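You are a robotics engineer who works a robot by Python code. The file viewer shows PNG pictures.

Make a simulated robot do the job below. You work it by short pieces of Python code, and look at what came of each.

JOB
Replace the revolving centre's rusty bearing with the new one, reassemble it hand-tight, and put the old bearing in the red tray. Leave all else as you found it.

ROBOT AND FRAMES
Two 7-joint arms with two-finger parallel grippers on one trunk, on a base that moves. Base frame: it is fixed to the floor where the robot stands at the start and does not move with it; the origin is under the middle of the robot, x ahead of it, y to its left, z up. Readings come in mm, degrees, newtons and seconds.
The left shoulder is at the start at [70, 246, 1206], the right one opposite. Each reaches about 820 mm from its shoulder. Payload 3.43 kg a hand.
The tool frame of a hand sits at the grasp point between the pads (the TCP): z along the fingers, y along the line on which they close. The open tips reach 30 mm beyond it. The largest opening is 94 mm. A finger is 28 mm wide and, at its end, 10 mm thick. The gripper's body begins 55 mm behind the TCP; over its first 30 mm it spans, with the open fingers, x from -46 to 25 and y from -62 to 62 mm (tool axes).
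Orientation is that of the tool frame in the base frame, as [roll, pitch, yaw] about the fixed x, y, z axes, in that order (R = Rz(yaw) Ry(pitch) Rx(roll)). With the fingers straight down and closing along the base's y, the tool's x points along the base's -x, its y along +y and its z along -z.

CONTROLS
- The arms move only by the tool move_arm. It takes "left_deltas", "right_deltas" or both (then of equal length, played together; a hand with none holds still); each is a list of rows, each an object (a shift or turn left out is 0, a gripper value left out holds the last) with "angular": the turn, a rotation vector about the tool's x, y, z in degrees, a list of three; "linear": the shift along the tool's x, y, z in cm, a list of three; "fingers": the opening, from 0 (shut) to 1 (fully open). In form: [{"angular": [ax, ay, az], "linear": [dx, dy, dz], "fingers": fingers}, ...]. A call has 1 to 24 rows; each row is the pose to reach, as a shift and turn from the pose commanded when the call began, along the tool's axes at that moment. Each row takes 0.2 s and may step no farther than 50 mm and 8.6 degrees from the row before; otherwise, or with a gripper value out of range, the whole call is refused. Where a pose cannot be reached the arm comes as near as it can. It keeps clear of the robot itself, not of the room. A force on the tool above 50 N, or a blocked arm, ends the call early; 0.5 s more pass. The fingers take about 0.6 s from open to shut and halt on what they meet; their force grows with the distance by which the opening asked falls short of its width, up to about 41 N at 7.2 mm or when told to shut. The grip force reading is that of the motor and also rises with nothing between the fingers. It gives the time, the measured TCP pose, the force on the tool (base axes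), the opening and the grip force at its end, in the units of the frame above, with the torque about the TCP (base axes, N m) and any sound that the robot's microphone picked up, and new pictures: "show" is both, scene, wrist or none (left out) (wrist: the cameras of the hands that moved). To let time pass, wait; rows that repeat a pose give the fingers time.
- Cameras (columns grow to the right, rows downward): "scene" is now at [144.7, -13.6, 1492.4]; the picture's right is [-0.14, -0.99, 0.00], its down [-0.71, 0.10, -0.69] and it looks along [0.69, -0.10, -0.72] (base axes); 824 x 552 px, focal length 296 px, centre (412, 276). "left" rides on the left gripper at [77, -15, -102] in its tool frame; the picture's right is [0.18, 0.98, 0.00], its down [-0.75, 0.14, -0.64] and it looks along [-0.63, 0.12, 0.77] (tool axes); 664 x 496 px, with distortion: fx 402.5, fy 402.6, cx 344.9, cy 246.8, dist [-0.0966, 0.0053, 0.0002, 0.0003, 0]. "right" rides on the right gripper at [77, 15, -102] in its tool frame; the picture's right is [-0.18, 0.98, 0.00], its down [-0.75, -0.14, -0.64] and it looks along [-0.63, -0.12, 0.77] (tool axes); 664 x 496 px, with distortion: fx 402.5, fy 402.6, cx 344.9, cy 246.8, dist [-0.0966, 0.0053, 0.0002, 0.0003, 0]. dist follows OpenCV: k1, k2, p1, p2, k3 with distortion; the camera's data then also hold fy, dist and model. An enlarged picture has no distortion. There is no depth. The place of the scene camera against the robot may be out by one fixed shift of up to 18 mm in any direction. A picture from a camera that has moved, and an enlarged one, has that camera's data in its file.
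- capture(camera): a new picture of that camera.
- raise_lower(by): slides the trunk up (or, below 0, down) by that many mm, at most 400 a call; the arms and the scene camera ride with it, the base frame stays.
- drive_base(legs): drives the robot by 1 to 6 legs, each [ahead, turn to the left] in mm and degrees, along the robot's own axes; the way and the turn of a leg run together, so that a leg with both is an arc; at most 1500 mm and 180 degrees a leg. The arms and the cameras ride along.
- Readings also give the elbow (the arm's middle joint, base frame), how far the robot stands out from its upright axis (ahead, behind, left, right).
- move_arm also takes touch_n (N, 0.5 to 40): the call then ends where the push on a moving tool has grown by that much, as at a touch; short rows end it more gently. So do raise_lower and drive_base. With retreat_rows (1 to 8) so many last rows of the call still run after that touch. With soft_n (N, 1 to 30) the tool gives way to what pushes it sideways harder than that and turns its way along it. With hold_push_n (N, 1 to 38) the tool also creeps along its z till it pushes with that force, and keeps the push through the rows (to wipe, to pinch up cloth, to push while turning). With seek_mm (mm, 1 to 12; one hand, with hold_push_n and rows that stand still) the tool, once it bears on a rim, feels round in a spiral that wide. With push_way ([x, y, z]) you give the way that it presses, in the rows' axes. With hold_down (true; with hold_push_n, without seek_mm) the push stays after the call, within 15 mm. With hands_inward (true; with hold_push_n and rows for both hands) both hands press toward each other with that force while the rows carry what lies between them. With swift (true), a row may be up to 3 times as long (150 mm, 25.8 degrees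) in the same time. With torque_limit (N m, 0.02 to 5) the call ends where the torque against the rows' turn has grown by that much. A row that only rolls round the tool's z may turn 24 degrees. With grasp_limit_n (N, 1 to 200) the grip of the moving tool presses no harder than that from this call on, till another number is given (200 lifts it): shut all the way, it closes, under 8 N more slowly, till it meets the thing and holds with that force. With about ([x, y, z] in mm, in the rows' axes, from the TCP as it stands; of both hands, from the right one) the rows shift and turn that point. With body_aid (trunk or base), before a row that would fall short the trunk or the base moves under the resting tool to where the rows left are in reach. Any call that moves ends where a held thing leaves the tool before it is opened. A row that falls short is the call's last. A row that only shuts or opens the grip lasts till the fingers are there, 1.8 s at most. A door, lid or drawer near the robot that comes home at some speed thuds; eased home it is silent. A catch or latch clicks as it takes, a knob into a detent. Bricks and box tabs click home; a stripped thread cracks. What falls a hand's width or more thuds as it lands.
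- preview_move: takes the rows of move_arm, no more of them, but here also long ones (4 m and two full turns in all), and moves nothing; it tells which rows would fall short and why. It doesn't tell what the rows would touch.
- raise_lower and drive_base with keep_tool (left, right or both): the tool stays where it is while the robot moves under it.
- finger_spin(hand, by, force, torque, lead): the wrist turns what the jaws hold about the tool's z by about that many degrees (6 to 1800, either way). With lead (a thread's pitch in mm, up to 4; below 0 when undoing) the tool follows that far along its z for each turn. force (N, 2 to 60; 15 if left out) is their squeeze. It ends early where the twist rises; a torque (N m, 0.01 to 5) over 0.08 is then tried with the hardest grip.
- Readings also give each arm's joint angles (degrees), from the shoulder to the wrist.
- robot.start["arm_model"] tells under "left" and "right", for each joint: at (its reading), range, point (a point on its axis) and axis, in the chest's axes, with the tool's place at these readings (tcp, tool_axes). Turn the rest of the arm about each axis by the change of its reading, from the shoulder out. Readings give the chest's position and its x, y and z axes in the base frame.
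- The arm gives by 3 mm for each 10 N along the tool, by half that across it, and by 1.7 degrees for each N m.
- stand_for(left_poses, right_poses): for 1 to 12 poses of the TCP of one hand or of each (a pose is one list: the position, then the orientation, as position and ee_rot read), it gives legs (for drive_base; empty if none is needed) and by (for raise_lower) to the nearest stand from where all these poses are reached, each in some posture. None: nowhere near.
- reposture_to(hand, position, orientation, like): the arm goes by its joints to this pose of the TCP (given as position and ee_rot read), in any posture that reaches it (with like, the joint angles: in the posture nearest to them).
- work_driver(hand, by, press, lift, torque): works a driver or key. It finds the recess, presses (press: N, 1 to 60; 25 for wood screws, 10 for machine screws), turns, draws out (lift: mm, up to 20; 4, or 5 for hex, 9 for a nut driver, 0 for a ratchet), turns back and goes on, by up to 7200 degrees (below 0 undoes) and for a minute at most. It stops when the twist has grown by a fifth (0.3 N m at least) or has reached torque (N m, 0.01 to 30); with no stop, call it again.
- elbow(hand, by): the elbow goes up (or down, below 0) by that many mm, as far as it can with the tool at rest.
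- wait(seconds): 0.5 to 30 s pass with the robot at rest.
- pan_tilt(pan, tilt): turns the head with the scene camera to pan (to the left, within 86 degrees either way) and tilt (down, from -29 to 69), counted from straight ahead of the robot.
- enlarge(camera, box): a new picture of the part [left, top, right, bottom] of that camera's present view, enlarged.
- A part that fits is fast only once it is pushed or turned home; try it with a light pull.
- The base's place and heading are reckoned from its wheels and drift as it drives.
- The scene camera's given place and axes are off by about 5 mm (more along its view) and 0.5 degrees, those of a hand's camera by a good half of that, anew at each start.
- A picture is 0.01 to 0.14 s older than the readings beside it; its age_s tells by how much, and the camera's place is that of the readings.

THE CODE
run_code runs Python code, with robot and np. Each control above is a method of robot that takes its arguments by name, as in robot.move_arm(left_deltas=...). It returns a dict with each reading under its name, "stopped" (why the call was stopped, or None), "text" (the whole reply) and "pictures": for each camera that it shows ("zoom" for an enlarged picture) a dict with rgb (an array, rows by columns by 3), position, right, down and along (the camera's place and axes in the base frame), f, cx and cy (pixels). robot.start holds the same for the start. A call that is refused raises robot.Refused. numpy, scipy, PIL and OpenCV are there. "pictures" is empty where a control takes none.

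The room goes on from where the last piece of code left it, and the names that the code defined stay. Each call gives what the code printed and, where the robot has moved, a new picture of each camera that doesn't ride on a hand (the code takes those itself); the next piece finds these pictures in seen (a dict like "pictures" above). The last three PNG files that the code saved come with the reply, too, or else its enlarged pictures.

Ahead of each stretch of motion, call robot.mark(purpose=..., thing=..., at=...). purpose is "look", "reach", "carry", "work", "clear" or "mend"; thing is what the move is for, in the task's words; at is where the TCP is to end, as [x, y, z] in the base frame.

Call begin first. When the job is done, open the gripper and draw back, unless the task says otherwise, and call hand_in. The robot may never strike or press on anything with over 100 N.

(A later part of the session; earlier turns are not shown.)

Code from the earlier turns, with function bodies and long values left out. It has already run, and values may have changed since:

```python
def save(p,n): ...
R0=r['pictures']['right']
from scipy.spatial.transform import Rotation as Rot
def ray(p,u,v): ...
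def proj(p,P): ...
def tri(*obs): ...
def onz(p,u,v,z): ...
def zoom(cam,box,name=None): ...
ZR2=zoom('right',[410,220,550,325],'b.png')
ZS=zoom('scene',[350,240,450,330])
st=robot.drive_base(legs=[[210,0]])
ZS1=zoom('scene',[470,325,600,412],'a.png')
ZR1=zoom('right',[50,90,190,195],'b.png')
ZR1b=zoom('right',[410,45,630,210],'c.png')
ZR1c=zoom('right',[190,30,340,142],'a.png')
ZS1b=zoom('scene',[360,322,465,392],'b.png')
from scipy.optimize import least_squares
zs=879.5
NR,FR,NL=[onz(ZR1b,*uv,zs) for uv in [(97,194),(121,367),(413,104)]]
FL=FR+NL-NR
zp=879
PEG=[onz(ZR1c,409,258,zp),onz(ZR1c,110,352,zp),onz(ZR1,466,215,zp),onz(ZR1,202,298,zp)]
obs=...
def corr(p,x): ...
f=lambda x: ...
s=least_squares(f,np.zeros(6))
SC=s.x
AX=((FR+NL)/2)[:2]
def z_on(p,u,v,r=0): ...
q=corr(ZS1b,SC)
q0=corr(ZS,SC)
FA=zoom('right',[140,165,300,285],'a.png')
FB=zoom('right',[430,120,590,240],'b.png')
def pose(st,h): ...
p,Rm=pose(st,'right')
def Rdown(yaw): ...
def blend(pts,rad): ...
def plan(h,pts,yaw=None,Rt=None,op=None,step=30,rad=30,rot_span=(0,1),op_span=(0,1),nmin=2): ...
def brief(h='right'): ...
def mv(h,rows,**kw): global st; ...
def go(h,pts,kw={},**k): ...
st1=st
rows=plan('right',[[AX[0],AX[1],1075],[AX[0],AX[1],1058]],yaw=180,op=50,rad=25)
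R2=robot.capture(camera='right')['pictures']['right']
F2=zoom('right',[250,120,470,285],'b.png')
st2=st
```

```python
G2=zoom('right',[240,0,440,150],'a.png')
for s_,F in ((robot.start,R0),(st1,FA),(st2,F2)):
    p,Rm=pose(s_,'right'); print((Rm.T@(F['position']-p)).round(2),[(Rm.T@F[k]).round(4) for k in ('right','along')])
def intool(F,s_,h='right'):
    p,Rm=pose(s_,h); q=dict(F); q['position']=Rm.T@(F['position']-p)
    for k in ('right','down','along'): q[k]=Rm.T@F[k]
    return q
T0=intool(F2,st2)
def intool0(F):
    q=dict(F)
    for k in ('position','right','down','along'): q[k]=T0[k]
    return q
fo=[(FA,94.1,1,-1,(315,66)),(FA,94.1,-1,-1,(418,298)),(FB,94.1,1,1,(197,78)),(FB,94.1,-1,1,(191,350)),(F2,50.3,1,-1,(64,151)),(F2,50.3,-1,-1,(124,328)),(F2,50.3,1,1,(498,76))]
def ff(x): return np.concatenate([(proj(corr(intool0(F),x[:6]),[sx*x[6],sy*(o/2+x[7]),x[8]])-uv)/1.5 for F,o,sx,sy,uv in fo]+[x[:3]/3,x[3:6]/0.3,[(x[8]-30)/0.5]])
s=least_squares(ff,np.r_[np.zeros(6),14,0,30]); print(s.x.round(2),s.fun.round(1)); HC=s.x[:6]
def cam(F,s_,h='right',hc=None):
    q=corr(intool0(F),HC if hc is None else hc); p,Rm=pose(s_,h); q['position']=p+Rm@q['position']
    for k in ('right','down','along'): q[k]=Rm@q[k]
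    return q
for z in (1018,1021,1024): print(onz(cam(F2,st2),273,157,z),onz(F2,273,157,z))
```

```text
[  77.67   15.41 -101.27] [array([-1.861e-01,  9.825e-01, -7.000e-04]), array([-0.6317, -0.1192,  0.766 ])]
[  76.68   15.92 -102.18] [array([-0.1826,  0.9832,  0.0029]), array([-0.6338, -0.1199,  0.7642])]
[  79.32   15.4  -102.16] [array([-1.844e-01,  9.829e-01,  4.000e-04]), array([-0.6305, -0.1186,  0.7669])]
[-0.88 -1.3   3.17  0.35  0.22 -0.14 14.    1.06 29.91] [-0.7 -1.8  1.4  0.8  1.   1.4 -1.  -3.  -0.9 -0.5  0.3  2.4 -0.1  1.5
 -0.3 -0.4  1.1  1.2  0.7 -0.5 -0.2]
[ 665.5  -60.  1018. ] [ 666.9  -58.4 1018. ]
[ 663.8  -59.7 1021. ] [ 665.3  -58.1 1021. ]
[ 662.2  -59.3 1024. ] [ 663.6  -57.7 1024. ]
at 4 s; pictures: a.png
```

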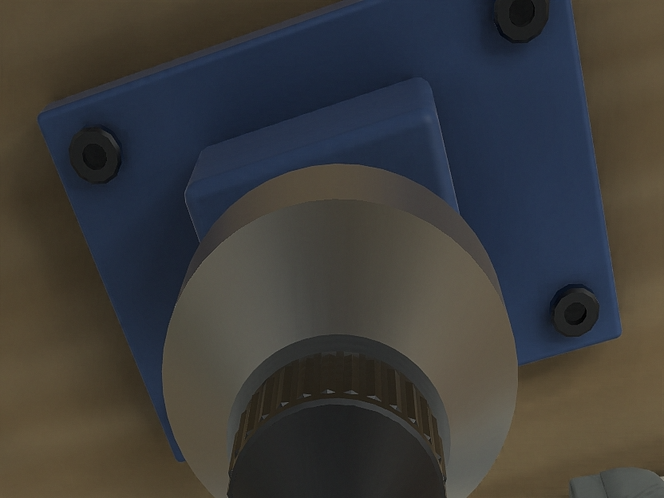

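```python
r=robot.capture(camera='right'); print(r.keys(), r['text'])
for F in (R2,F2,G2,r['pictures']['right']): print(F['position'],F['right'],F['along'])
print('NR',tri((ZR2,180,260),(ZR1b,97,194),(G2,93,156)))
print('NL',tri((ZR1b,413,104),(G2,522,12)))
print([onz(G2,*uv,879.5) for uv in [(93,156),(522,12),(576,313)]],NR,NL,FL)
print(robot.preview_move(right_deltas=[{}]))
am=robot.start['arm_model']
def fk(s_,h='right'):
    m=am[h]; q=np.array(s_[h+'_joint angles'])-m['at']; Rr=np.eye(3); t=np.zeros(3)
    for a,pt,ax in zip(q,m['point'],m['axis']):
        Rj=Rot.from_rotvec(np.array(ax)/np.linalg.norm(ax)*a,degrees=True).as_matrix(); pt=np.array(pt)
        t=t+Rr@(pt-Rj@pt); Rr=Rr@Rj
    C=np.array(s_['chest axes']).T
    return np.array(s_['chest position'])+C@(Rr@np.array(m['tcp'])+t), C@Rr@np.array(m['tool_axes']).T
for s_,F in ((robot.start,R0),(st1,FA),(st2,F2)):
    p,Rm=fk(s_); print(p.round(1),s_['right_position'],s_['chest position'],(Rm.T@(F['position']-p)).round(2),[(Rm.T@F[k]).round(4) for k in ('right','along')])
```

```text
dict_keys(['stopped', 'text', 'taken', 'pictures']) taken
[ 587.9  -41.3 1161.3] [ 0.1827  0.9832 -0.0049] [ 0.6334 -0.1215 -0.7641]
[ 587.9  -41.3 1161.3] [ 0.1827  0.9832 -0.0049] [ 0.6334 -0.1215 -0.7641]
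[ 587.9  -41.3 1161.3] [ 0.1827  0.9832 -0.0049] [ 0.6334 -0.1215 -0.7641]
[ 587.9  -41.3 1161.3] [ 0.1827  0.9832 -0.0049] [ 0.6334 -0.1215 -0.7641]
NR (array([ 641.5, -106. ,  880.7]), [0.4, 0.9, 0.6])
NL (array([631.8, -17.2, 882.8]), [0.6, 0.6])
[array([ 641.1, -106.3,  879.5]), array([631.8, -16.7, 879.5]), array([691.3, -10.2, 879.5])] [ 642.9 -105.6  879.5] [633.6 -16.  879.5] [693.6  -9.6 879.5]
{'stopped': None, 'text': 'every row is in reach', 'every row is in reach': '', 'pictures': {}}
[ 384.9 -180.5 1107.6] [383.2, -180.3, 1108.2] [1.5, -0.3, 1205.6] [  79.23   15.61 -101.98] [array([-1.848e-01,  9.827e-01,  4.000e-04]), array([-0.6308, -0.119 ,  0.7668])]
[ 588.8 -180.1 1106.7] [588.1, -180.7, 1106.8] [205.8, 0.5, 1205.5] [  77.07   15.31 -102.52] [array([-0.1837,  0.983 ,  0.0025]), array([-0.6315, -0.1199,  0.766 ])]
[ 667.   -56.8 1059.8] [667.6, -57.1, 1059.5] [204.4, -0.3, 1205.6] [  78.82   14.97 -101.86] [array([-1.827e-01,  9.832e-01,  2.000e-04]), array([-0.6311, -0.1174,  0.7666])]
at 4 s; pictures: scene
```

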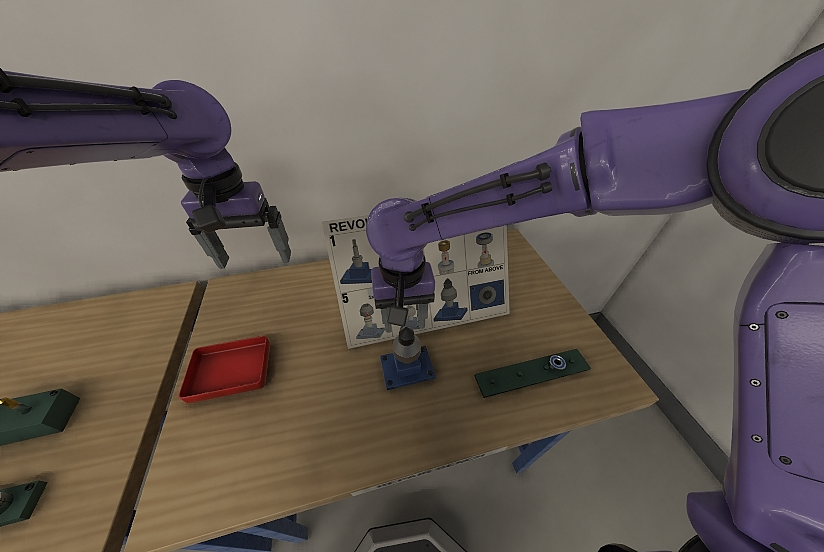

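```python
z=zoom('left',[20,150,150,255],'a.png')
z=zoom('scene',[465,222,505,272],'b.png')
g=cam(G2,st2)
for zz in (874,876,878,880):
    a=[onz(g,*uv,zz) for uv in [(93,156),(522,12),(576,313)]]
    print(zz,np.linalg.norm(a[0]-a[1]).round(2),np.linalg.norm(a[1]-a[2]).round(2),(a[0]+a[2])/2)
def circ(p,uvs,z):
    P=np.array([(lambda o,d:o+d*(z-o[2])/d[2])(*ray(p,u,v)) for u,v in uvs])[:,:2]
    A=np.c_[2*P,np.ones(len(P))]; c=np.linalg.lstsq(A,(P**2).sum(1),rcond=None)[0]; r=np.sqrt(c[2]+c[:2]@c[:2])
    return c[:2].round(2),round(2*r,2),round(float(np.std(np.linalg.norm(P-c[:2],axis=1))),2)
for zz in (998,1001,1004): print(zz,circ(cam(F2,st2),[(171,95),(379,95),(275,190),(275,3),(200,160),(350,160),(200,32),(350,30)],zz))
```

```text
874 90.91 60.16 [666.6 -61.3 874. ]
876 90.31 59.67 [666.05 -61.2  876.  ]
878 89.61 59.27 [665.5  -61.05 878.  ]
880 89.0 58.85 [664.95 -60.95 880.  ]
998 (array([667.43, -60.49]), np.float64(30.01), 0.16)
1001 (array([665.95, -60.15]), np.float64(29.45), 0.16)
1004 (array([664.48, -59.82]), np.float64(28.89), 0.16)
at 4 s; pictures: a.png, b.png
```

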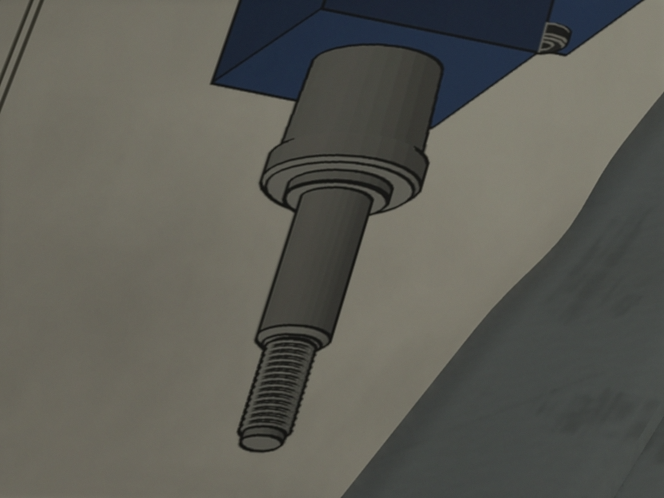

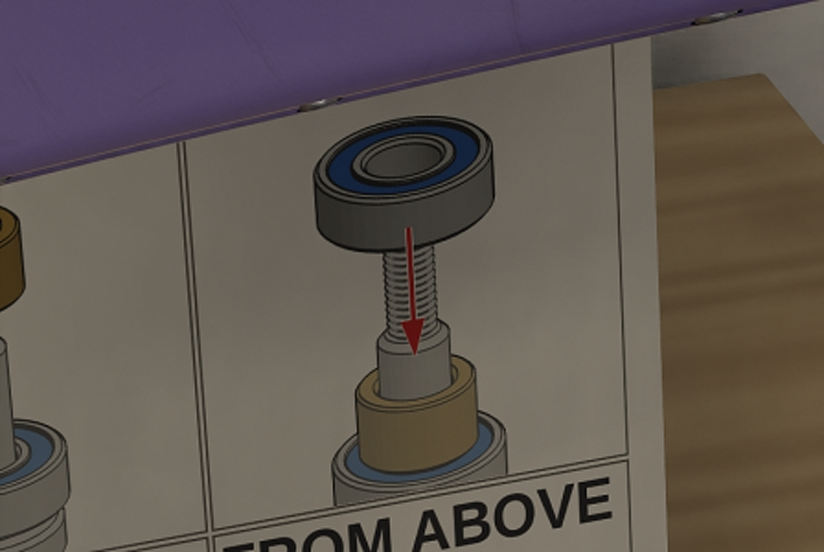

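```python
AX=np.array([665.8,-60.2])
CMD={'right':pose(st,'right'),'left':pose(st,'left')}
def plan(h,pts,yaw=None,Rt=None,op=None,step=30,rad=30,rot_span=(0,1),op_at=0,nmin=2):
    p0,R0_=CMD[h]
    if Rt is None: Rt=R0_ if yaw is None else Rdown(yaw)
    P,s=blend([p0]+list(pts),rad); L=s[-1]
    rv=Rot.from_matrix(R0_.T@Rt).as_rotvec(degrees=True)
    n=max(nmin,int(np.ceil(L/step*1.25)))
    while True:
        t=np.arange(1,n+1)/n; u=0.4*t+0.6*(3*t*t-2*t**3)
        ur=np.clip((u-rot_span[0])/(rot_span[1]-rot_span[0]),0,1)
        if np.max(np.diff(np.r_[0,ur]))*np.linalg.norm(rv)<8.4: break
        n+=1
    rows=[]
    for ui,uri in zip(u,ur):
        q=np.array([np.interp(ui*L,s,P[:,k]) for k in range(3)])
        row={'linear':(R0_.T@(q-p0)/10).round(4).tolist(),'angular':(rv*uri).round(3).tolist()}
        if op is not None and ui>=op_at: row['fingers']=float(np.clip(op/94,0,1))
        rows.append(row)
    return rows
def mv(h,rows,**kw):
    global st
    st=robot.move_arm(**{h+'_deltas':rows},**kw); brief(h)
    p0,R0_=CMD[h]; r=rows[-1]
    CMD[h]=(p0+R0_@np.array(r.get('linear',[0,0,0]))*10, R0_@Rot.from_rotvec(r.get('angular',[0,0,0]),degrees=True).as_matrix())
    print('  cmd',CMD[h][0].round(1),'est',est(h)[0].round(1))
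    return st
CH=[st1['chest position'],st2['chest position']]
def est(h='right',s_=None):
    s_=st if s_ is None else s_
    if list(s_['chest position'])!=list(CH[-1]): CH.append(s_['chest position'])
    q=dict(s_); c=np.mean(CH,0); q['chest position']=[c[0],c[1],c[2] if abs(c[2]-s_['chest position'][2])<2 else s_['chest position'][2]]; q['chest axes']=np.eye(3)
    p1,R1_=fk(q,h); p2,R2_=pose(s_,h)
    return 0.6*p1+0.4*p2, Rot.from_matrix([R1_,R2_]).mean([0.6,0.4]).as_matrix()
def grip(rows,f): 
    r=dict(rows[-1]) if rows else {}; r['fingers']=f; return rows+[r]
print(est()[0])
rows=plan('right',[[AX[0],AX[1],1045],[AX[0],AX[1],1016]],yaw=180,step=15,rad=10)
mv('right',grip(rows,0))
st3=st; R3=robot.capture(camera='right')['pictures']['right']; save(R3,'a.png'); F3=zoom('right',[250,120,470,285],'b.png')
```

```text
[ 667.76244058  -56.40901052 1059.78744332]
{'stopped': None, 'time_s': 5.9, 'position': [665.9, -60.1, 1015.3], 'ee_rot': [179.6, 0.2, -180.0], 'force': [-0.3, 2.4, 0.6], 'wrist_torque': [0.03, 0.02, -0.01], 'opening': 29.0, 'gripper_force': 40.7, 'joint angles': [138.1, 6.6, 36.3, 103.8, -22.2, -57.5, 67.2], "right joints allow a turn about the tool's z of": [110.0, -310.0]}
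  > right joints allow a turn about the tool's z of: [110.0, -310.0]
  cmd [ 665.8  -60.2 1016. ] est [ 666.3  -60.  1015.6]
at 6 s; pictures: scene, a.png, b.png
```

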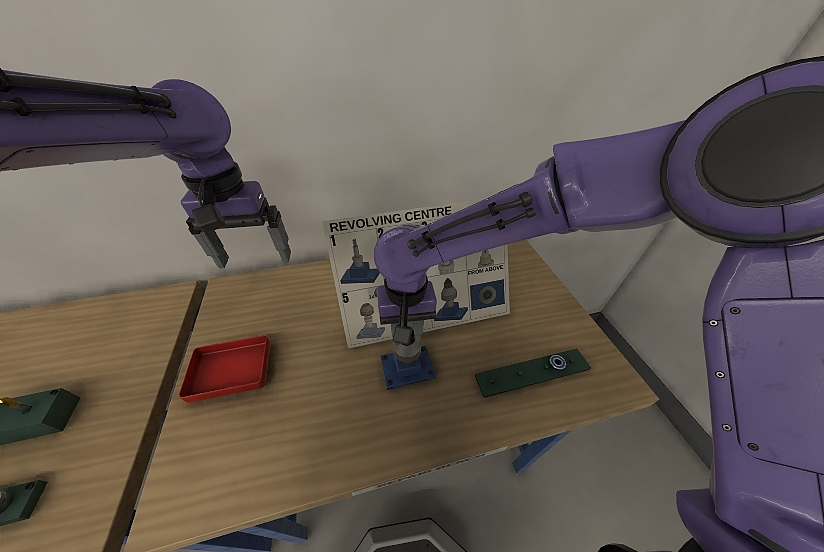

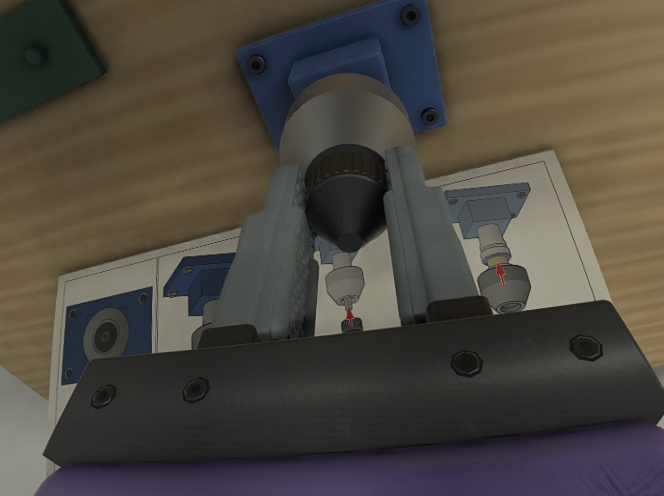

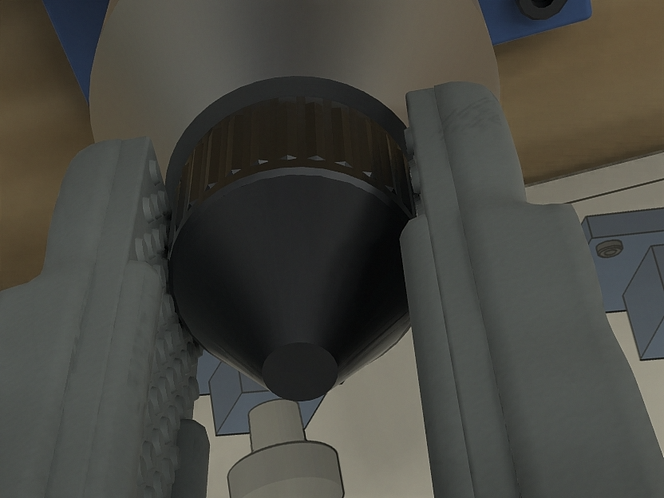

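```python
print(tri((cam(F2,st2),273,157),(cam(F3,st3),300,372)))
robot.mark(purpose='work',thing="revolving centre's tip",at=[AX[0],AX[1],1026])
st=robot.finger_spin(hand='right',by=-1800,force=30,torque=1.5,lead=-1.75); print(st['text'])
st4=st; R4=robot.capture(camera='right')['pictures']['right']; save(R4,'a.png'); F4=zoom('right',[250,120,470,285],'b.png')
```

```text
(array([ 666.7,  -60.1, 1015.7]), [0.2, 0.2])
time_s: 66.8
left_position: [759.0, 188.9, 1169.6]
left_ee_rot: [180.0, 0.2, 179.8]
left_force: [0.8, -0.1, 0.1]
left_wrist_torque: [-0.01, -0.01, -0.02]
left_opening: 93.9
left_gripper_force: 0.0
left_joint angles: [149.9, 6.3, 15.9, 81.7, 10.2, -83.9, 39.7]
left_elbow: [439.9, 270.2, 1440.7]
right_position: [664.7, -59.8, 1025.8]
right_ee_rot: [-179.9, 0.0, 109.9]
right_force: [0.0, 0.5, -1.1]
right_wrist_torque: [0.03, -0.01, 0.01]
right_opening: 29.1
right_gripper_force: 23.9
right_joint angles: [75.8, 28.8, 107.0, 103.4, -53.8, -128.6, -172.2]
right_elbow: [535.6, -363.6, 1150.7]
trunk travel left (down, up): [-787.0, 53.0]
robot x, y, heading: [203.5, 0.5, -0.1]
stands out: [615.0, 272.0, 332.0, 430.0]
chest position: [204.5, -0.6, 1207.1]
chest axes: [[1.0, -0.001, -0.0003], [0.001, 1.0, 0.0], [0.0003, 0.0, 1.0]]
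head pan, tilt: [-8.2, 46.0]
fingers rolled: -1550.0
strokes: 9
stopped: it has come off its thread and is still held
at 67 s; pictures: scene, a.png, b.png
```

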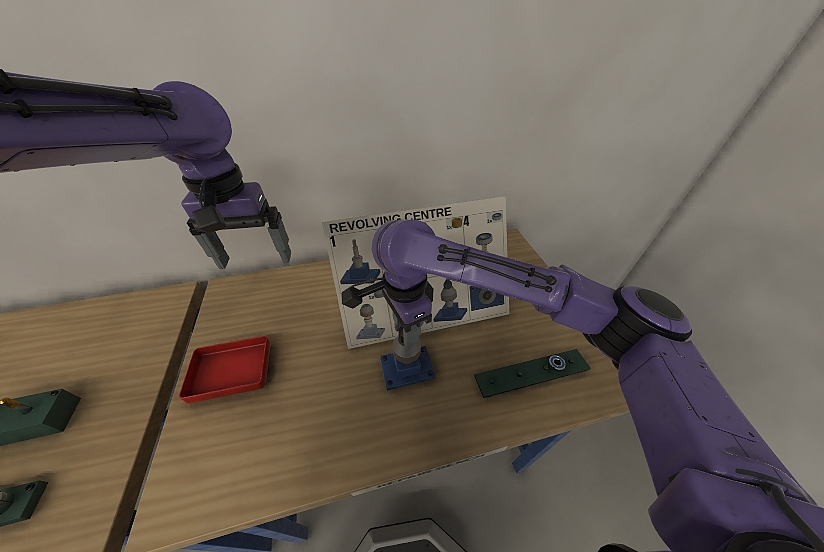

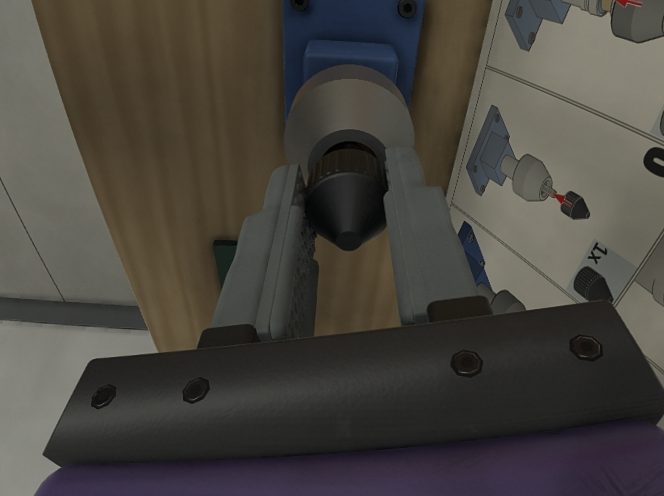

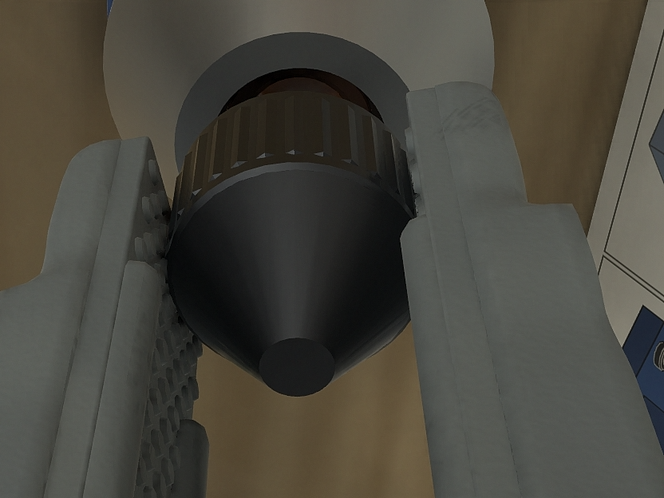

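```python
CMD['right']=est(); print(CMD['right'][0],Rot.from_matrix(CMD['right'][1]).as_euler('xyz',degrees=True))
OFF=CMD['right'][0].copy()
TIP=np.array([550,-150.])
rows=plan('right',[[OFF[0],OFF[1],1072],[TIP[0],TIP[1],1040],[TIP[0],TIP[1],906]],yaw=5,step=25,rad=[25,60],rot_span=(0.07,0.95))
pv=robot.preview_move(right_deltas=rows)['text']; print(len(rows),pv)
if 'every row' in pv and len(rows)<=24:
    robot.mark(purpose='carry',thing="revolving centre's tip",at=[TIP[0],TIP[1],896])
    mv('right',rows)
    R5=robot.capture(camera='right')['pictures']['right']; save(R5,'a.png')
    z=zoom('scene',[360,322,465,392],'b.png')
```

```text
[ 665.77064245  -59.3376092  1025.90280259] [-1.79874020e+02  2.12067237e-02  1.09952436e+02]
19 every row is in reach
{'stopped': None, 'time_s': 71.0, 'position': [551.7, -150.8, 908.8], 'ee_rot': [179.8, 0.5, 5.2], 'force': [0.5, -0.1, -0.8], 'wrist_torque': [0.0, 0.01, 0.0], 'opening': 29.0, 'gripper_force': 40.2, 'joint angles': [73.6, 55.3, 85.0, 131.4, -78.5, -99.5, -76.9], "right joints allow a turn about the tool's z of": [250.0, -90.0]}
  > right joints allow a turn about the tool's z of: [250.0, -90.0]
  cmd [ 550. -150.  906.] est [ 551.6 -150.9  907.9]
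at 71 s; pictures: scene, a.png, b.png
```

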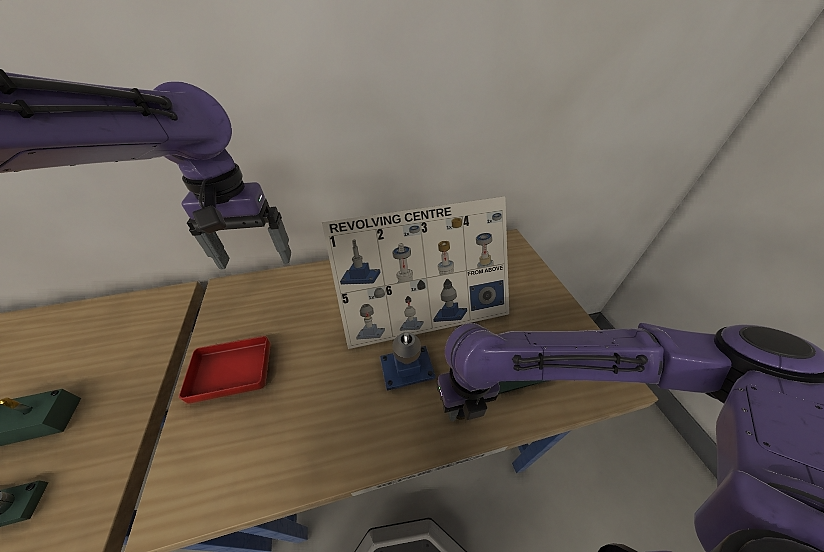

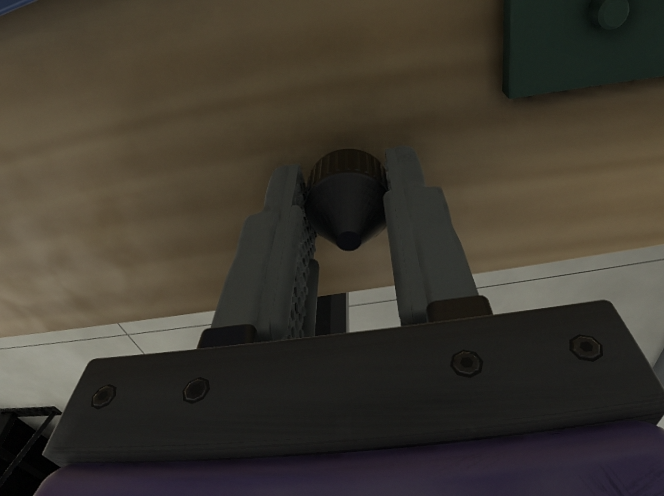

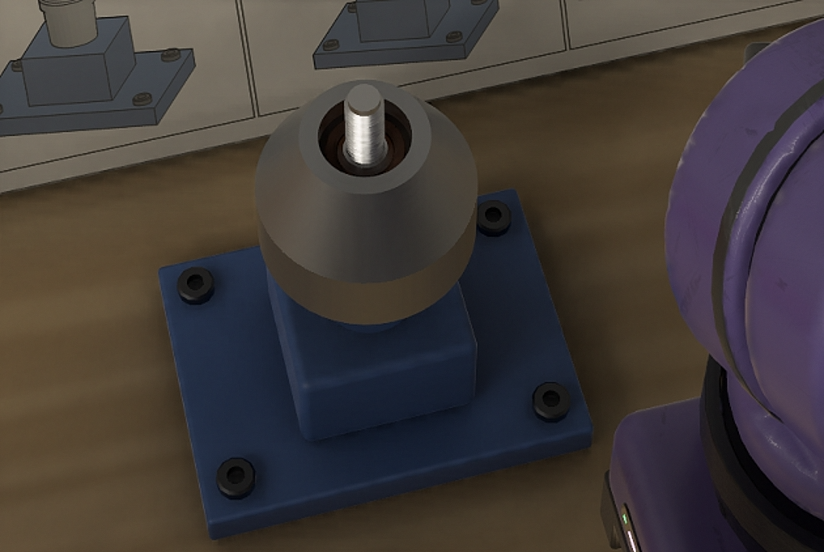

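```python
def eul(Rm): return Rot.from_matrix(Rm).as_euler('xyz',degrees=True).round(2)
def frompic(F):
    Rc=np.array([F['right'],F['down'],F['along']]).T; Rt=np.array([T0['right'],T0['down'],T0['along']]).T
    Rm=Rot.from_matrix(Rc@np.linalg.inv(Rt)).as_matrix(); return F['position']-Rm@np.array([78,15.4,-102]),Rm
print(eul(est()[1]),frompic(R5)[0],eul(frompic(R5)[1]))
q=corr(z,SC); o,d=ray(q,364,97); print('shaft top',o+d*((668.2-o[0])/d[0]))
rows=plan('right',[[TIP[0],TIP[1],890]],step=2.5)
mv('right',rows,touch_n=3)
```

```text
[179.86   0.4    5.22] [ 549.00389605 -148.39456697  908.45594481] [179.84   0.36   5.22]
shaft top [ 668.2         -57.48121055 1003.64111414]
{'stopped': "stopped in row 8 (right hand): the force on the tool changed by as much as was asked; the commanded pose now lies on the row's line, as far along as the tool got", 'time_s': 73.4, 'position': [549.9, -149.8, 893.1], 'ee_rot': [179.9, 0.4, 5.3], 'force': [0.5, 0.1, -1.0], 'wrist_torque': [0.0, 0.01, -0.03], 'opening': 29.0, 'gripper_force': 40.3, 'joint angles': [72.3, 54.6, 83.7, 130.2, -81.4, -97.6, -77.8], "right joints allow a turn about the tool's z of": [250.0, -90.0]}
  > right joints allow a turn about the tool's z of: [250.0, -90.0]
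  > stopped in row 8 (right hand): the force on the tool changed by as much as was asked; the commanded pose now lies on the row's line, as far along as the tool got
  cmd [ 550. -150.  890.] est [ 550.8 -150.   893. ]
at 73 s; pictures: scene
```

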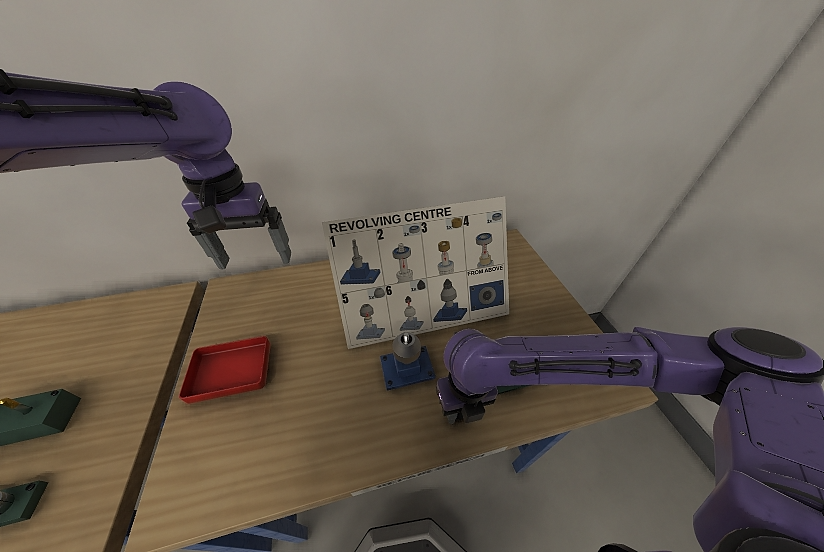

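```python
F5=zoom('right',[250,120,470,285],'c.png'); st5=st
TIPPOSE=est()
CMD['right']=(np.array([550.3,-150,893.]),CMD['right'][1])
robot.mark(purpose='clear',thing="revolving centre's tip",at=[550,-150,940])
mv('right',[{'fingers':50/94}])
F5b=zoom('right',[250,120,470,285],'c.png'); st5b=st
robot.mark(purpose='reach',thing="revolving centre's housing",at=[AX[0],AX[1],972])
rows=plan('right',[[550,-150,1065],[AX[0],AX[1]+0.3,1065],[AX[0],AX[1]+0.3,1025]],yaw=276,op=78,op_at=0.15,step=30,rad=[70,30],rot_span=(0.12,0.85))
pv=robot.preview_move(right_deltas=rows)['text']; print(len(rows),pv)
if 'every row' in pv:
    mv('right',rows); st6=st
    R6=robot.capture(camera='right')['pictures']['right']; save(R6,'a.png'); F6=zoom('right',[240,50,460,215],'b.png')
    print(eul(est()[1]),frompic(R6)[0],eul(frompic(R6)[1]))
```

```text
{'stopped': None, 'time_s': 74.0, 'position': [550.1, -149.7, 893.1], 'ee_rot': [179.9, 0.4, 5.3], 'force': [0.2, 0.3, -0.4], 'mean force': [0.05, -0.02, -0.59], 'wrist_torque': [0.02, -0.01, 0.02], 'opening': 49.7, 'gripper_force': 0.1, 'joint angles': [72.3, 54.6, 83.7, 130.2, -81.4, -97.6, -77.9], "right joints allow a turn about the tool's z of": [250.0, -90.0]}
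  > right joints allow a turn about the tool's z of: [250.0, -90.0]
  cmd [ 550.3 -150.   893. ] est [ 550.9 -150.   893. ]
19 every row is in reach
{'stopped': None, 'time_s': 78.3, 'position': [665.2, -59.0, 1026.2], 'ee_rot': [179.7, 0.2, -83.9], 'force': [-0.3, -0.4, -0.4], 'wrist_torque': [-0.02, 0.04, 0.01], 'opening': 78.1, 'gripper_force': 0.0, 'joint angles': [100.1, 30.2, 80.4, 103.3, -51.1, -100.7, 7.0], "right joints allow a turn about the tool's z of": [230.0, -210.0]}
  > right joints allow a turn about the tool's z of: [230.0, -210.0]
  cmd [ 665.8  -59.9 1025. ] est [ 665.9  -59.  1025.7]
[179.74   0.18 -83.93] [ 664.81470348  -57.77140134 1024.8325804 ] [179.73   0.22 -83.97]
at 78 s; pictures: scene, c.png, a.png, b.png
```

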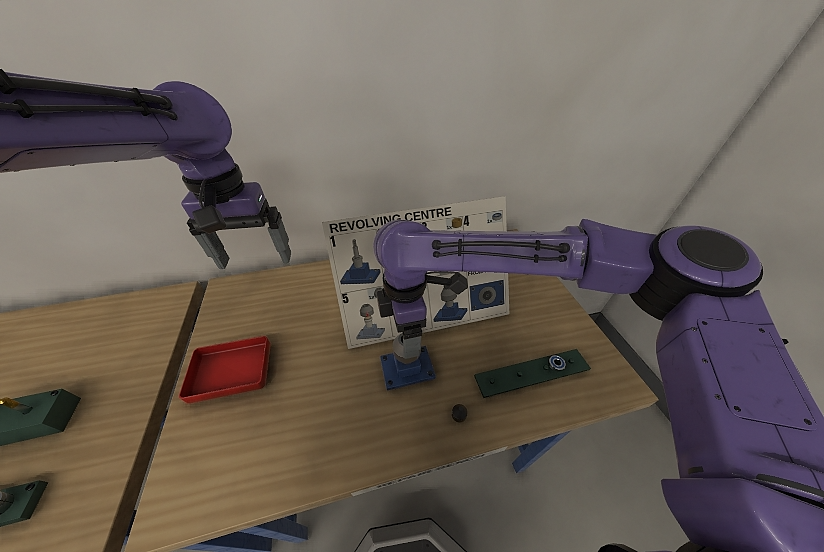

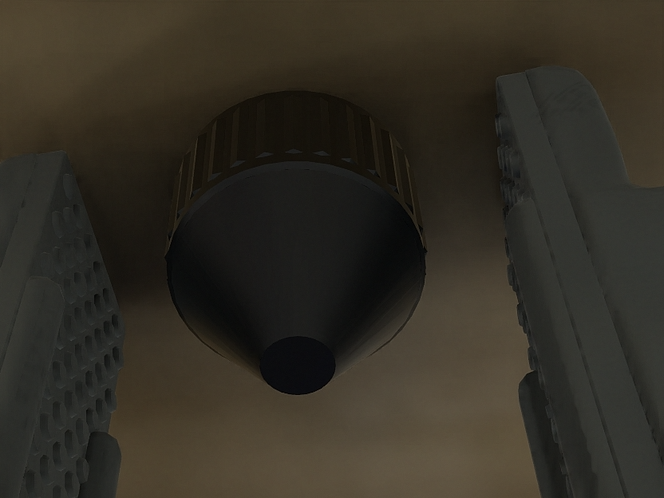

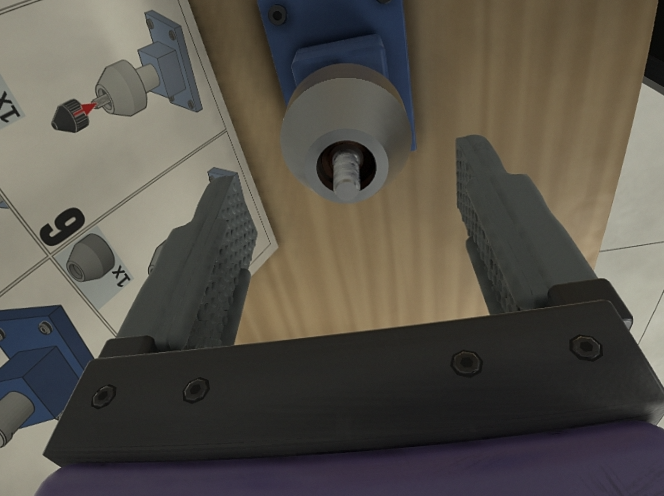

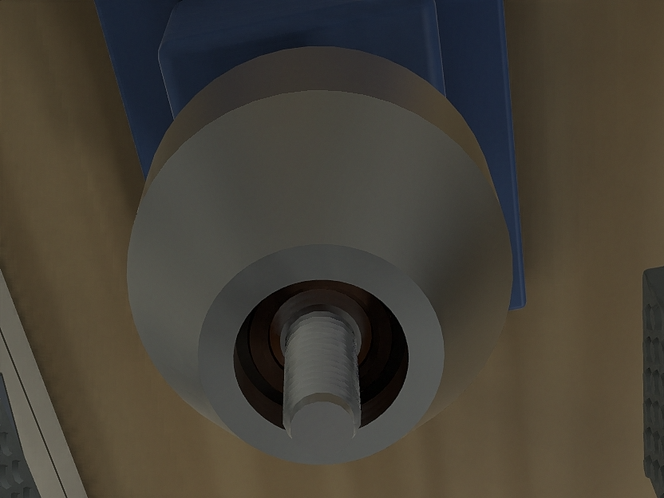

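```python
def cam(F,s_,h='right'):
    q=corr(intool0(F),HC); p,Rm=est(h,s_); q['position']=p+Rm@q['position']
    for k in ('right','down','along'): q[k]=Rm@q[k]
    return q
def tcam(F): return corr(intool0(F),HC)
for zz in (-2,-1,0): print('tip in tool',onz(tcam(F4),297,367,zz),onz(tcam(F3),300,372,zz))
c6=cam(F6,st6)
for zz in (996,998,1000): print('shaft',onz(c6,322,430,zz))
for zz in (980,982,984): print('htop',zz,circ(c6,[(320,245),(444,350),(198,360),(325,464)],zz),circ(c6,[(320,280),(409,355),(234,357)],zz))
for zz in (957,959,961): print('hcyl',zz,circ(c6,[(320,90),(127,275),(513,265),(160,170)],zz))
```

```text
tip in tool [ 1.2  0.3 -2. ] [ 0.5  0.5 -2. ]
tip in tool [ 0.4  0.2 -1. ] [-0.3  0.4 -1. ]
tip in tool [-0.4  0.   0. ] [-1.1  0.2  0. ]
shaft [666.5 -58.4 996. ]
shaft [666.4 -59.6 998. ]
shaft [ 666.3  -60.9 1000. ]
htop 980 (array([666.52, -59.4 ]), np.float64(33.97), 0.05) (array([666.44, -59.38]), np.float64(24.25), 0.0)
htop 982 (array([666.44, -60.5 ]), np.float64(33.5), 0.05) (array([666.36, -60.48]), np.float64(23.91), 0.0)
htop 984 (array([666.36, -61.6 ]), np.float64(33.03), 0.05) (array([666.28, -61.57]), np.float64(23.58), 0.0)
hcyl 957 (array([666.67, -59.13]), np.float64(59.1), 0.01)
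hcyl 959 (array([666.6 , -60.08]), np.float64(58.39), 0.01)
hcyl 961 (array([666.53, -61.03]), np.float64(57.69), 0.01)
at 78 s; pictures: none, as the robot has not moved
```

```python
CMD['right']=(CMD['right'][0],est()[1])
A2=np.array([666.3,-60.3])
rows=plan('right',[[A2[0],A2[1],1010],[A2[0],A2[1],972]],yaw=276,step=15,rad=8)
mv('right',grip(rows,0)); st7=st
R7=robot.capture(camera='right')['pictures']['right']; save(R7,'a.png'); F7=zoom('right',[215,100,495,310],'b.png')
print(eul(est()[1]),frompic(R7)[0],eul(frompic(R7)[1]))
```

```text
{'stopped': None, 'time_s': 80.5, 'position': [665.7, -60.1, 971.4], 'ee_rot': [179.9, -0.4, -83.9], 'force': [-0.8, -0.5, 1.4], 'wrist_torque': [0.05, 0.04, -0.01], 'opening': 57.2, 'gripper_force': 40.5, 'joint angles': [94.1, 29.5, 78.2, 102.6, -59.7, -95.9, 5.6], "right joints allow a turn about the tool's z of": [230.0, -190.0]}
  > right joints allow a turn about the tool's z of: [230.0, -190.0]
  cmd [666.3 -60.3 972. ] est [666.6 -59.9 971. ]
[179.93  -0.37 -83.93] [665.79715962 -57.24901224 972.20837767] [179.92  -0.35 -84.01]
at 81 s; pictures: scene, a.png, b.png
```

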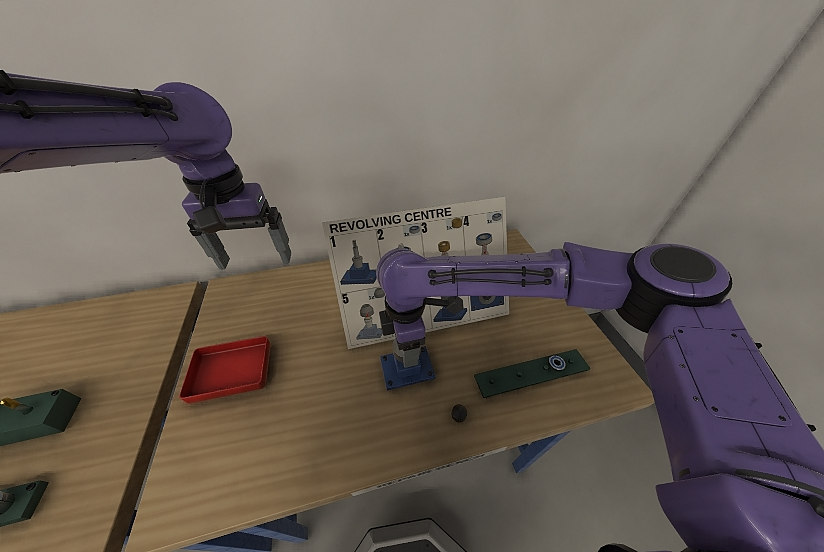

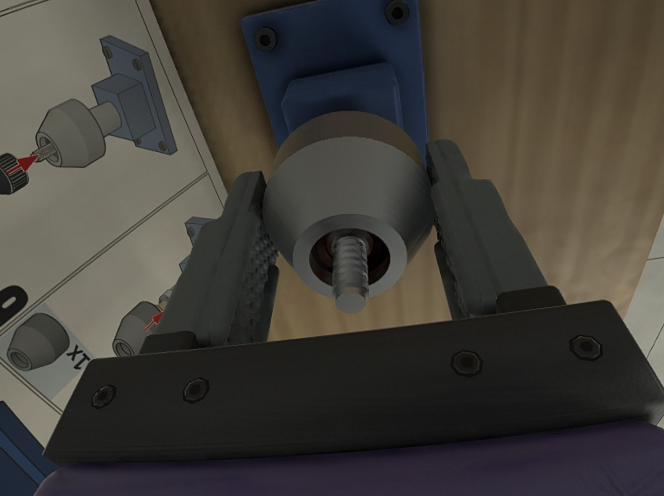

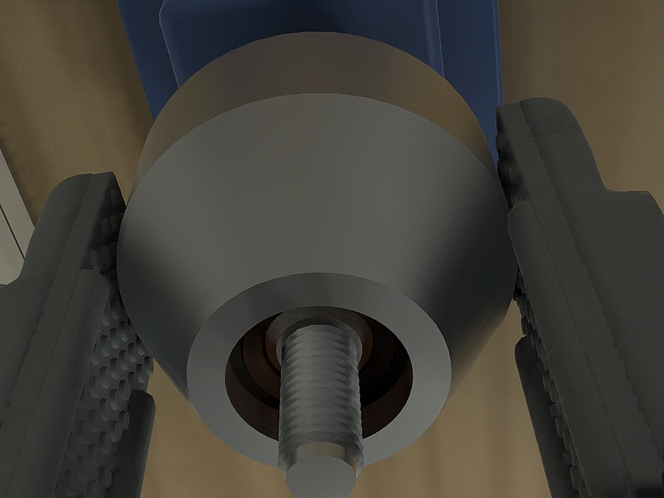

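```python
HOUS=np.array([550,-55.])
robot.mark(purpose='carry',thing="revolving centre's housing",at=[HOUS[0],HOUS[1],894])
mv('right',plan('right',[[A2[0],A2[1],1010]],step=6),touch_n=15)
if st['stopped'] is None and st['right_opening']>54:
    st8=st; F8=zoom('right',[215,100,495,310],'b.png')
    rows=plan('right',[[A2[0],A2[1],1068],[HOUS[0],HOUS[1],1050],[HOUS[0],HOUS[1],904]],step=28,rad=[26,55])
    pv=robot.preview_move(right_deltas=rows)['text']; print(len(rows),pv)
    if 'every row' in pv:
        mv('right',rows)
        mv('right',plan('right',[[HOUS[0],HOUS[1],888]],step=2.5),touch_n=3)
        F9=zoom('right',[215,100,495,310],'a.png'); st9=st
        Z9=zoom('scene',[360,322,465,392],'c.png')
        print(eul(est()[1]))
```

```text
{'stopped': None, 'time_s': 82.7, 'position': [668.2, -61.2, 1007.9], 'ee_rot': [-180.0, -0.4, -83.9], 'force': [-0.4, -0.5, -3.9], 'wrist_torque': [0.0, 0.01, 0.01], 'opening': 57.2, 'gripper_force': 40.5, 'joint angles': [99.2, 29.9, 78.6, 103.3, -53.9, -98.5, 6.2], "right joints allow a turn about the tool's z of": [230.0, -210.0]}
  > right joints allow a turn about the tool's z of: [230.0, -210.0]
  cmd [ 666.3  -60.3 1010. ] est [ 667.9  -61.  1008. ]
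14 every row is in reach
{'stopped': None, 'time_s': 85.9, 'position': [550.2, -54.8, 902.5], 'ee_rot': [179.9, -0.4, -84.0], 'force': [-0.5, -0.4, -4.9], 'wrist_torque': [-0.01, 0.0, 0.0], 'opening': 57.2, 'gripper_force': 40.5, 'joint angles': [89.7, 31.4, 69.8, 122.2, -75.9, -87.4, 22.0], "right joints allow a turn about the tool's z of": [200.0, -200.0]}
  > right joints allow a turn about the tool's z of: [200.0, -200.0]
  cmd [550. -55. 904.] est [550.8 -55.6 902.3]
{'stopped': "stopped in row 7 (right hand): the force on the tool changed by as much as was asked; the commanded pose now lies on the row's line, as far along as the tool got", 'time_s': 87.8, 'position': [551.1, -57.5, 893.3], 'ee_rot': [179.9, -0.4, -83.9], 'force': [0.0, -0.3, -4.5], 'wrist_torque': [0.0, 0.02, -0.02], 'opening': 57.2, 'gripper_force': 40.9, 'joint angles': [89.2, 31.0, 68.9, 121.5, -77.2, -86.2, 21.5], "right joints allow a turn about the tool's z of": [150.0, -200.0]}
  > right joints allow a turn about the tool's z of: [150.0, -200.0]
  > stopped in row 7 (right hand): the force on the tool changed by as much as was asked; the commanded pose now lies on the row's line, as far along as the tool got
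  cmd [550. -55. 888.] est [551.5 -56.5 893.8]
[179.97  -0.4  -83.86]
at 88 s; pictures: scene, b.png, a.png, c.png
```

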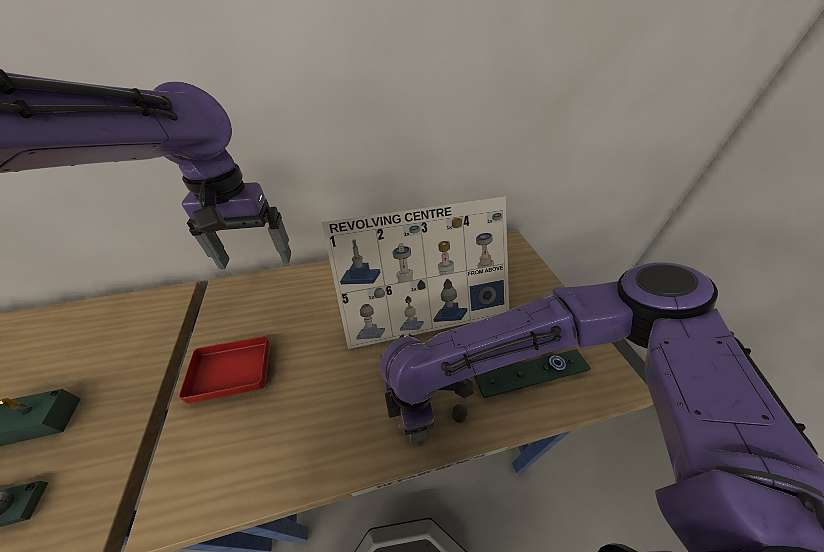

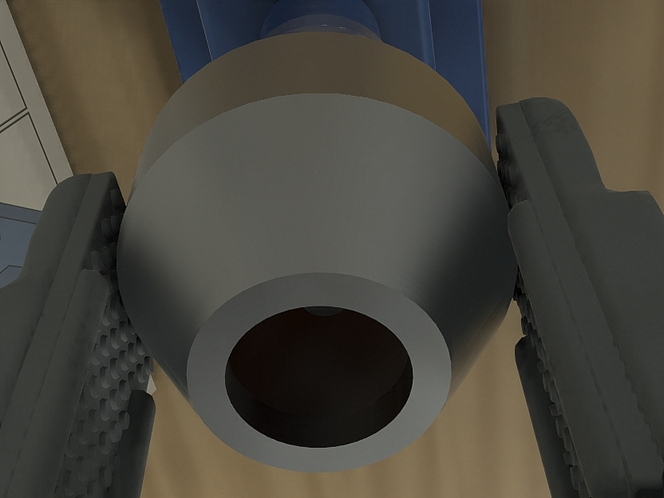

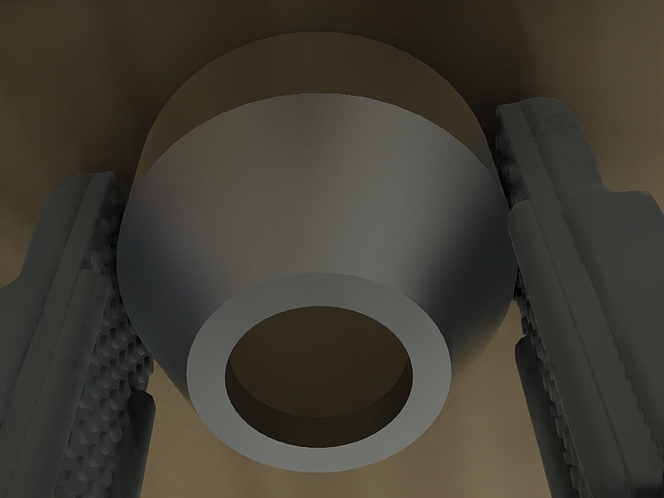

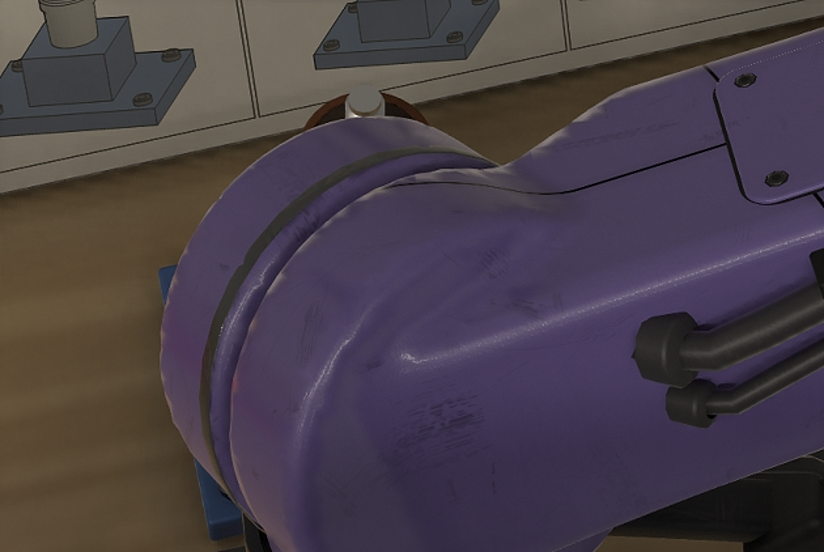

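```python
CMD['right']=(np.array([550.,-55,894.8]),CMD['right'][1])
robot.mark(purpose='clear',thing="revolving centre's housing",at=[550,-55,950])
mv('right',[{'linear':[0,0,0.15]},{'linear':[0,0,0.15],'fingers':76/94}])
HOUSPOSE=est(); HOUSCMD=CMD['right'][0].copy(); F10=zoom('right',[215,100,495,310]); st10=st
def both(lr,rr,**kw):
    global st
    assert len(lr)==len(rr)
    st=robot.move_arm(left_deltas=lr,right_deltas=rr,**kw)
    for h,rows in (('left',lr),('right',rr)):
        brief(h); p0,R0_=CMD[h]; r=rows[-1]
        CMD[h]=(p0+R0_@np.array(r.get('linear',[0,0,0]))*10, R0_@Rot.from_rotvec(r.get('angular',[0,0,0]),degrees=True).as_matrix())
        print('  cmd',CMD[h][0].round(1),'est',est(h)[0].round(1),eul(est(h)[1]))
CMD['left']=est('left'); print(CMD['left'][0],st['left_position'])
NB=np.array([622,-394.])
rr=plan('right',[[550,-55,975],[NB[0],NB[1],975],[NB[0],NB[1],925]],op=60,op_at=0.3,rad=[45,35],step=38,nmin=16)
lr=plan('left',[[666.5,-60,1110],[666.5,-60,1040]],yaw=170,op=62,rad=50,step=38,nmin=len(rr))
pv=robot.preview_move(left_deltas=lr,right_deltas=rr)['text']; print(len(rr),len(lr),pv)
if 'every row' in pv:
    robot.mark(purpose='reach',thing="rusty bearing and new bearing",at=[666.5,-60,992])
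    both(lr,rr); st11=st
    L11=robot.capture(camera='left')['pictures']['left']; FL11=zoom('left',[205,40,505,265],'a.png')
    F11=zoom('right',[240,60,460,225],'b.png')
    Z11=zoom('scene',[360,300,485,392],'c.png')
```

```text
{'stopped': None, 'time_s': 88.6, 'position': [550.2, -56.5, 892.7], 'ee_rot': [-180.0, -0.4, -84.0], 'force': [0.3, 1.0, -0.4], 'wrist_torque': [-0.02, 0.02, 0.03], 'opening': 76.2, 'gripper_force': 0.0, 'joint angles': [89.0, 31.0, 68.7, 121.5, -77.6, -86.0, 21.7], "right joints allow a turn about the tool's z of": [150.0, -190.0]}
  > right joints allow a turn about the tool's z of: [150.0, -190.0]
  cmd [550.  -55.  893.3] est [550.7 -56.3 892.4]
[ 759.10534111  189.45504815 1169.7566787 ] [758.7, 188.9, 1169.7]
16 16 every row is in reach
{'stopped': None, 'time_s': 92.3, 'position': [664.7, -59.1, 1040.7], 'ee_rot': [179.7, -0.3, 170.1], 'force': [0.8, -0.4, 0.9], 'wrist_torque': [-0.01, 0.02, 0.02], 'opening': 61.8, 'gripper_force': 0.0, 'joint angles': [138.0, -13.8, 39.8, 85.6, -3.1, -65.1, 58.8], "left joints allow a turn about the tool's z of": [300.0, -10.0]}
  > left joints allow a turn about the tool's z of: [300.0, -10.0]
  > right joints allow a turn about the tool's z of: [210.0, -130.0]
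  cmd [ 666.5  -60.  1040. ] est [ 666.   -59.5 1040. ] [179.77  -0.26 170.12]
{'stopped': None, 'time_s': 92.3, 'position': [622.8, -394.3, 925.7], 'ee_rot': [-179.8, -0.3, -83.9], 'force': [-0.2, 0.0, -0.3], 'wrist_torque': [-0.03, -0.02, -0.01], 'opening': 60.3, 'gripper_force': 0.0, 'joint angles': [96.1, 84.6, 68.3, 114.6, -69.9, -89.9, -38.9], "right joints allow a turn about the tool's z of": [210.0, -130.0]}
  > left joints allow a turn about the tool's z of: [300.0, -10.0]
  > right joints allow a turn about the tool's z of: [210.0, -130.0]
  cmd [ 622. -394.  925.] est [ 623.4 -393.7  925.7] [-179.76   -0.26  -83.85]
at 92 s; pictures: scene, a.png, b.png, c.png
```

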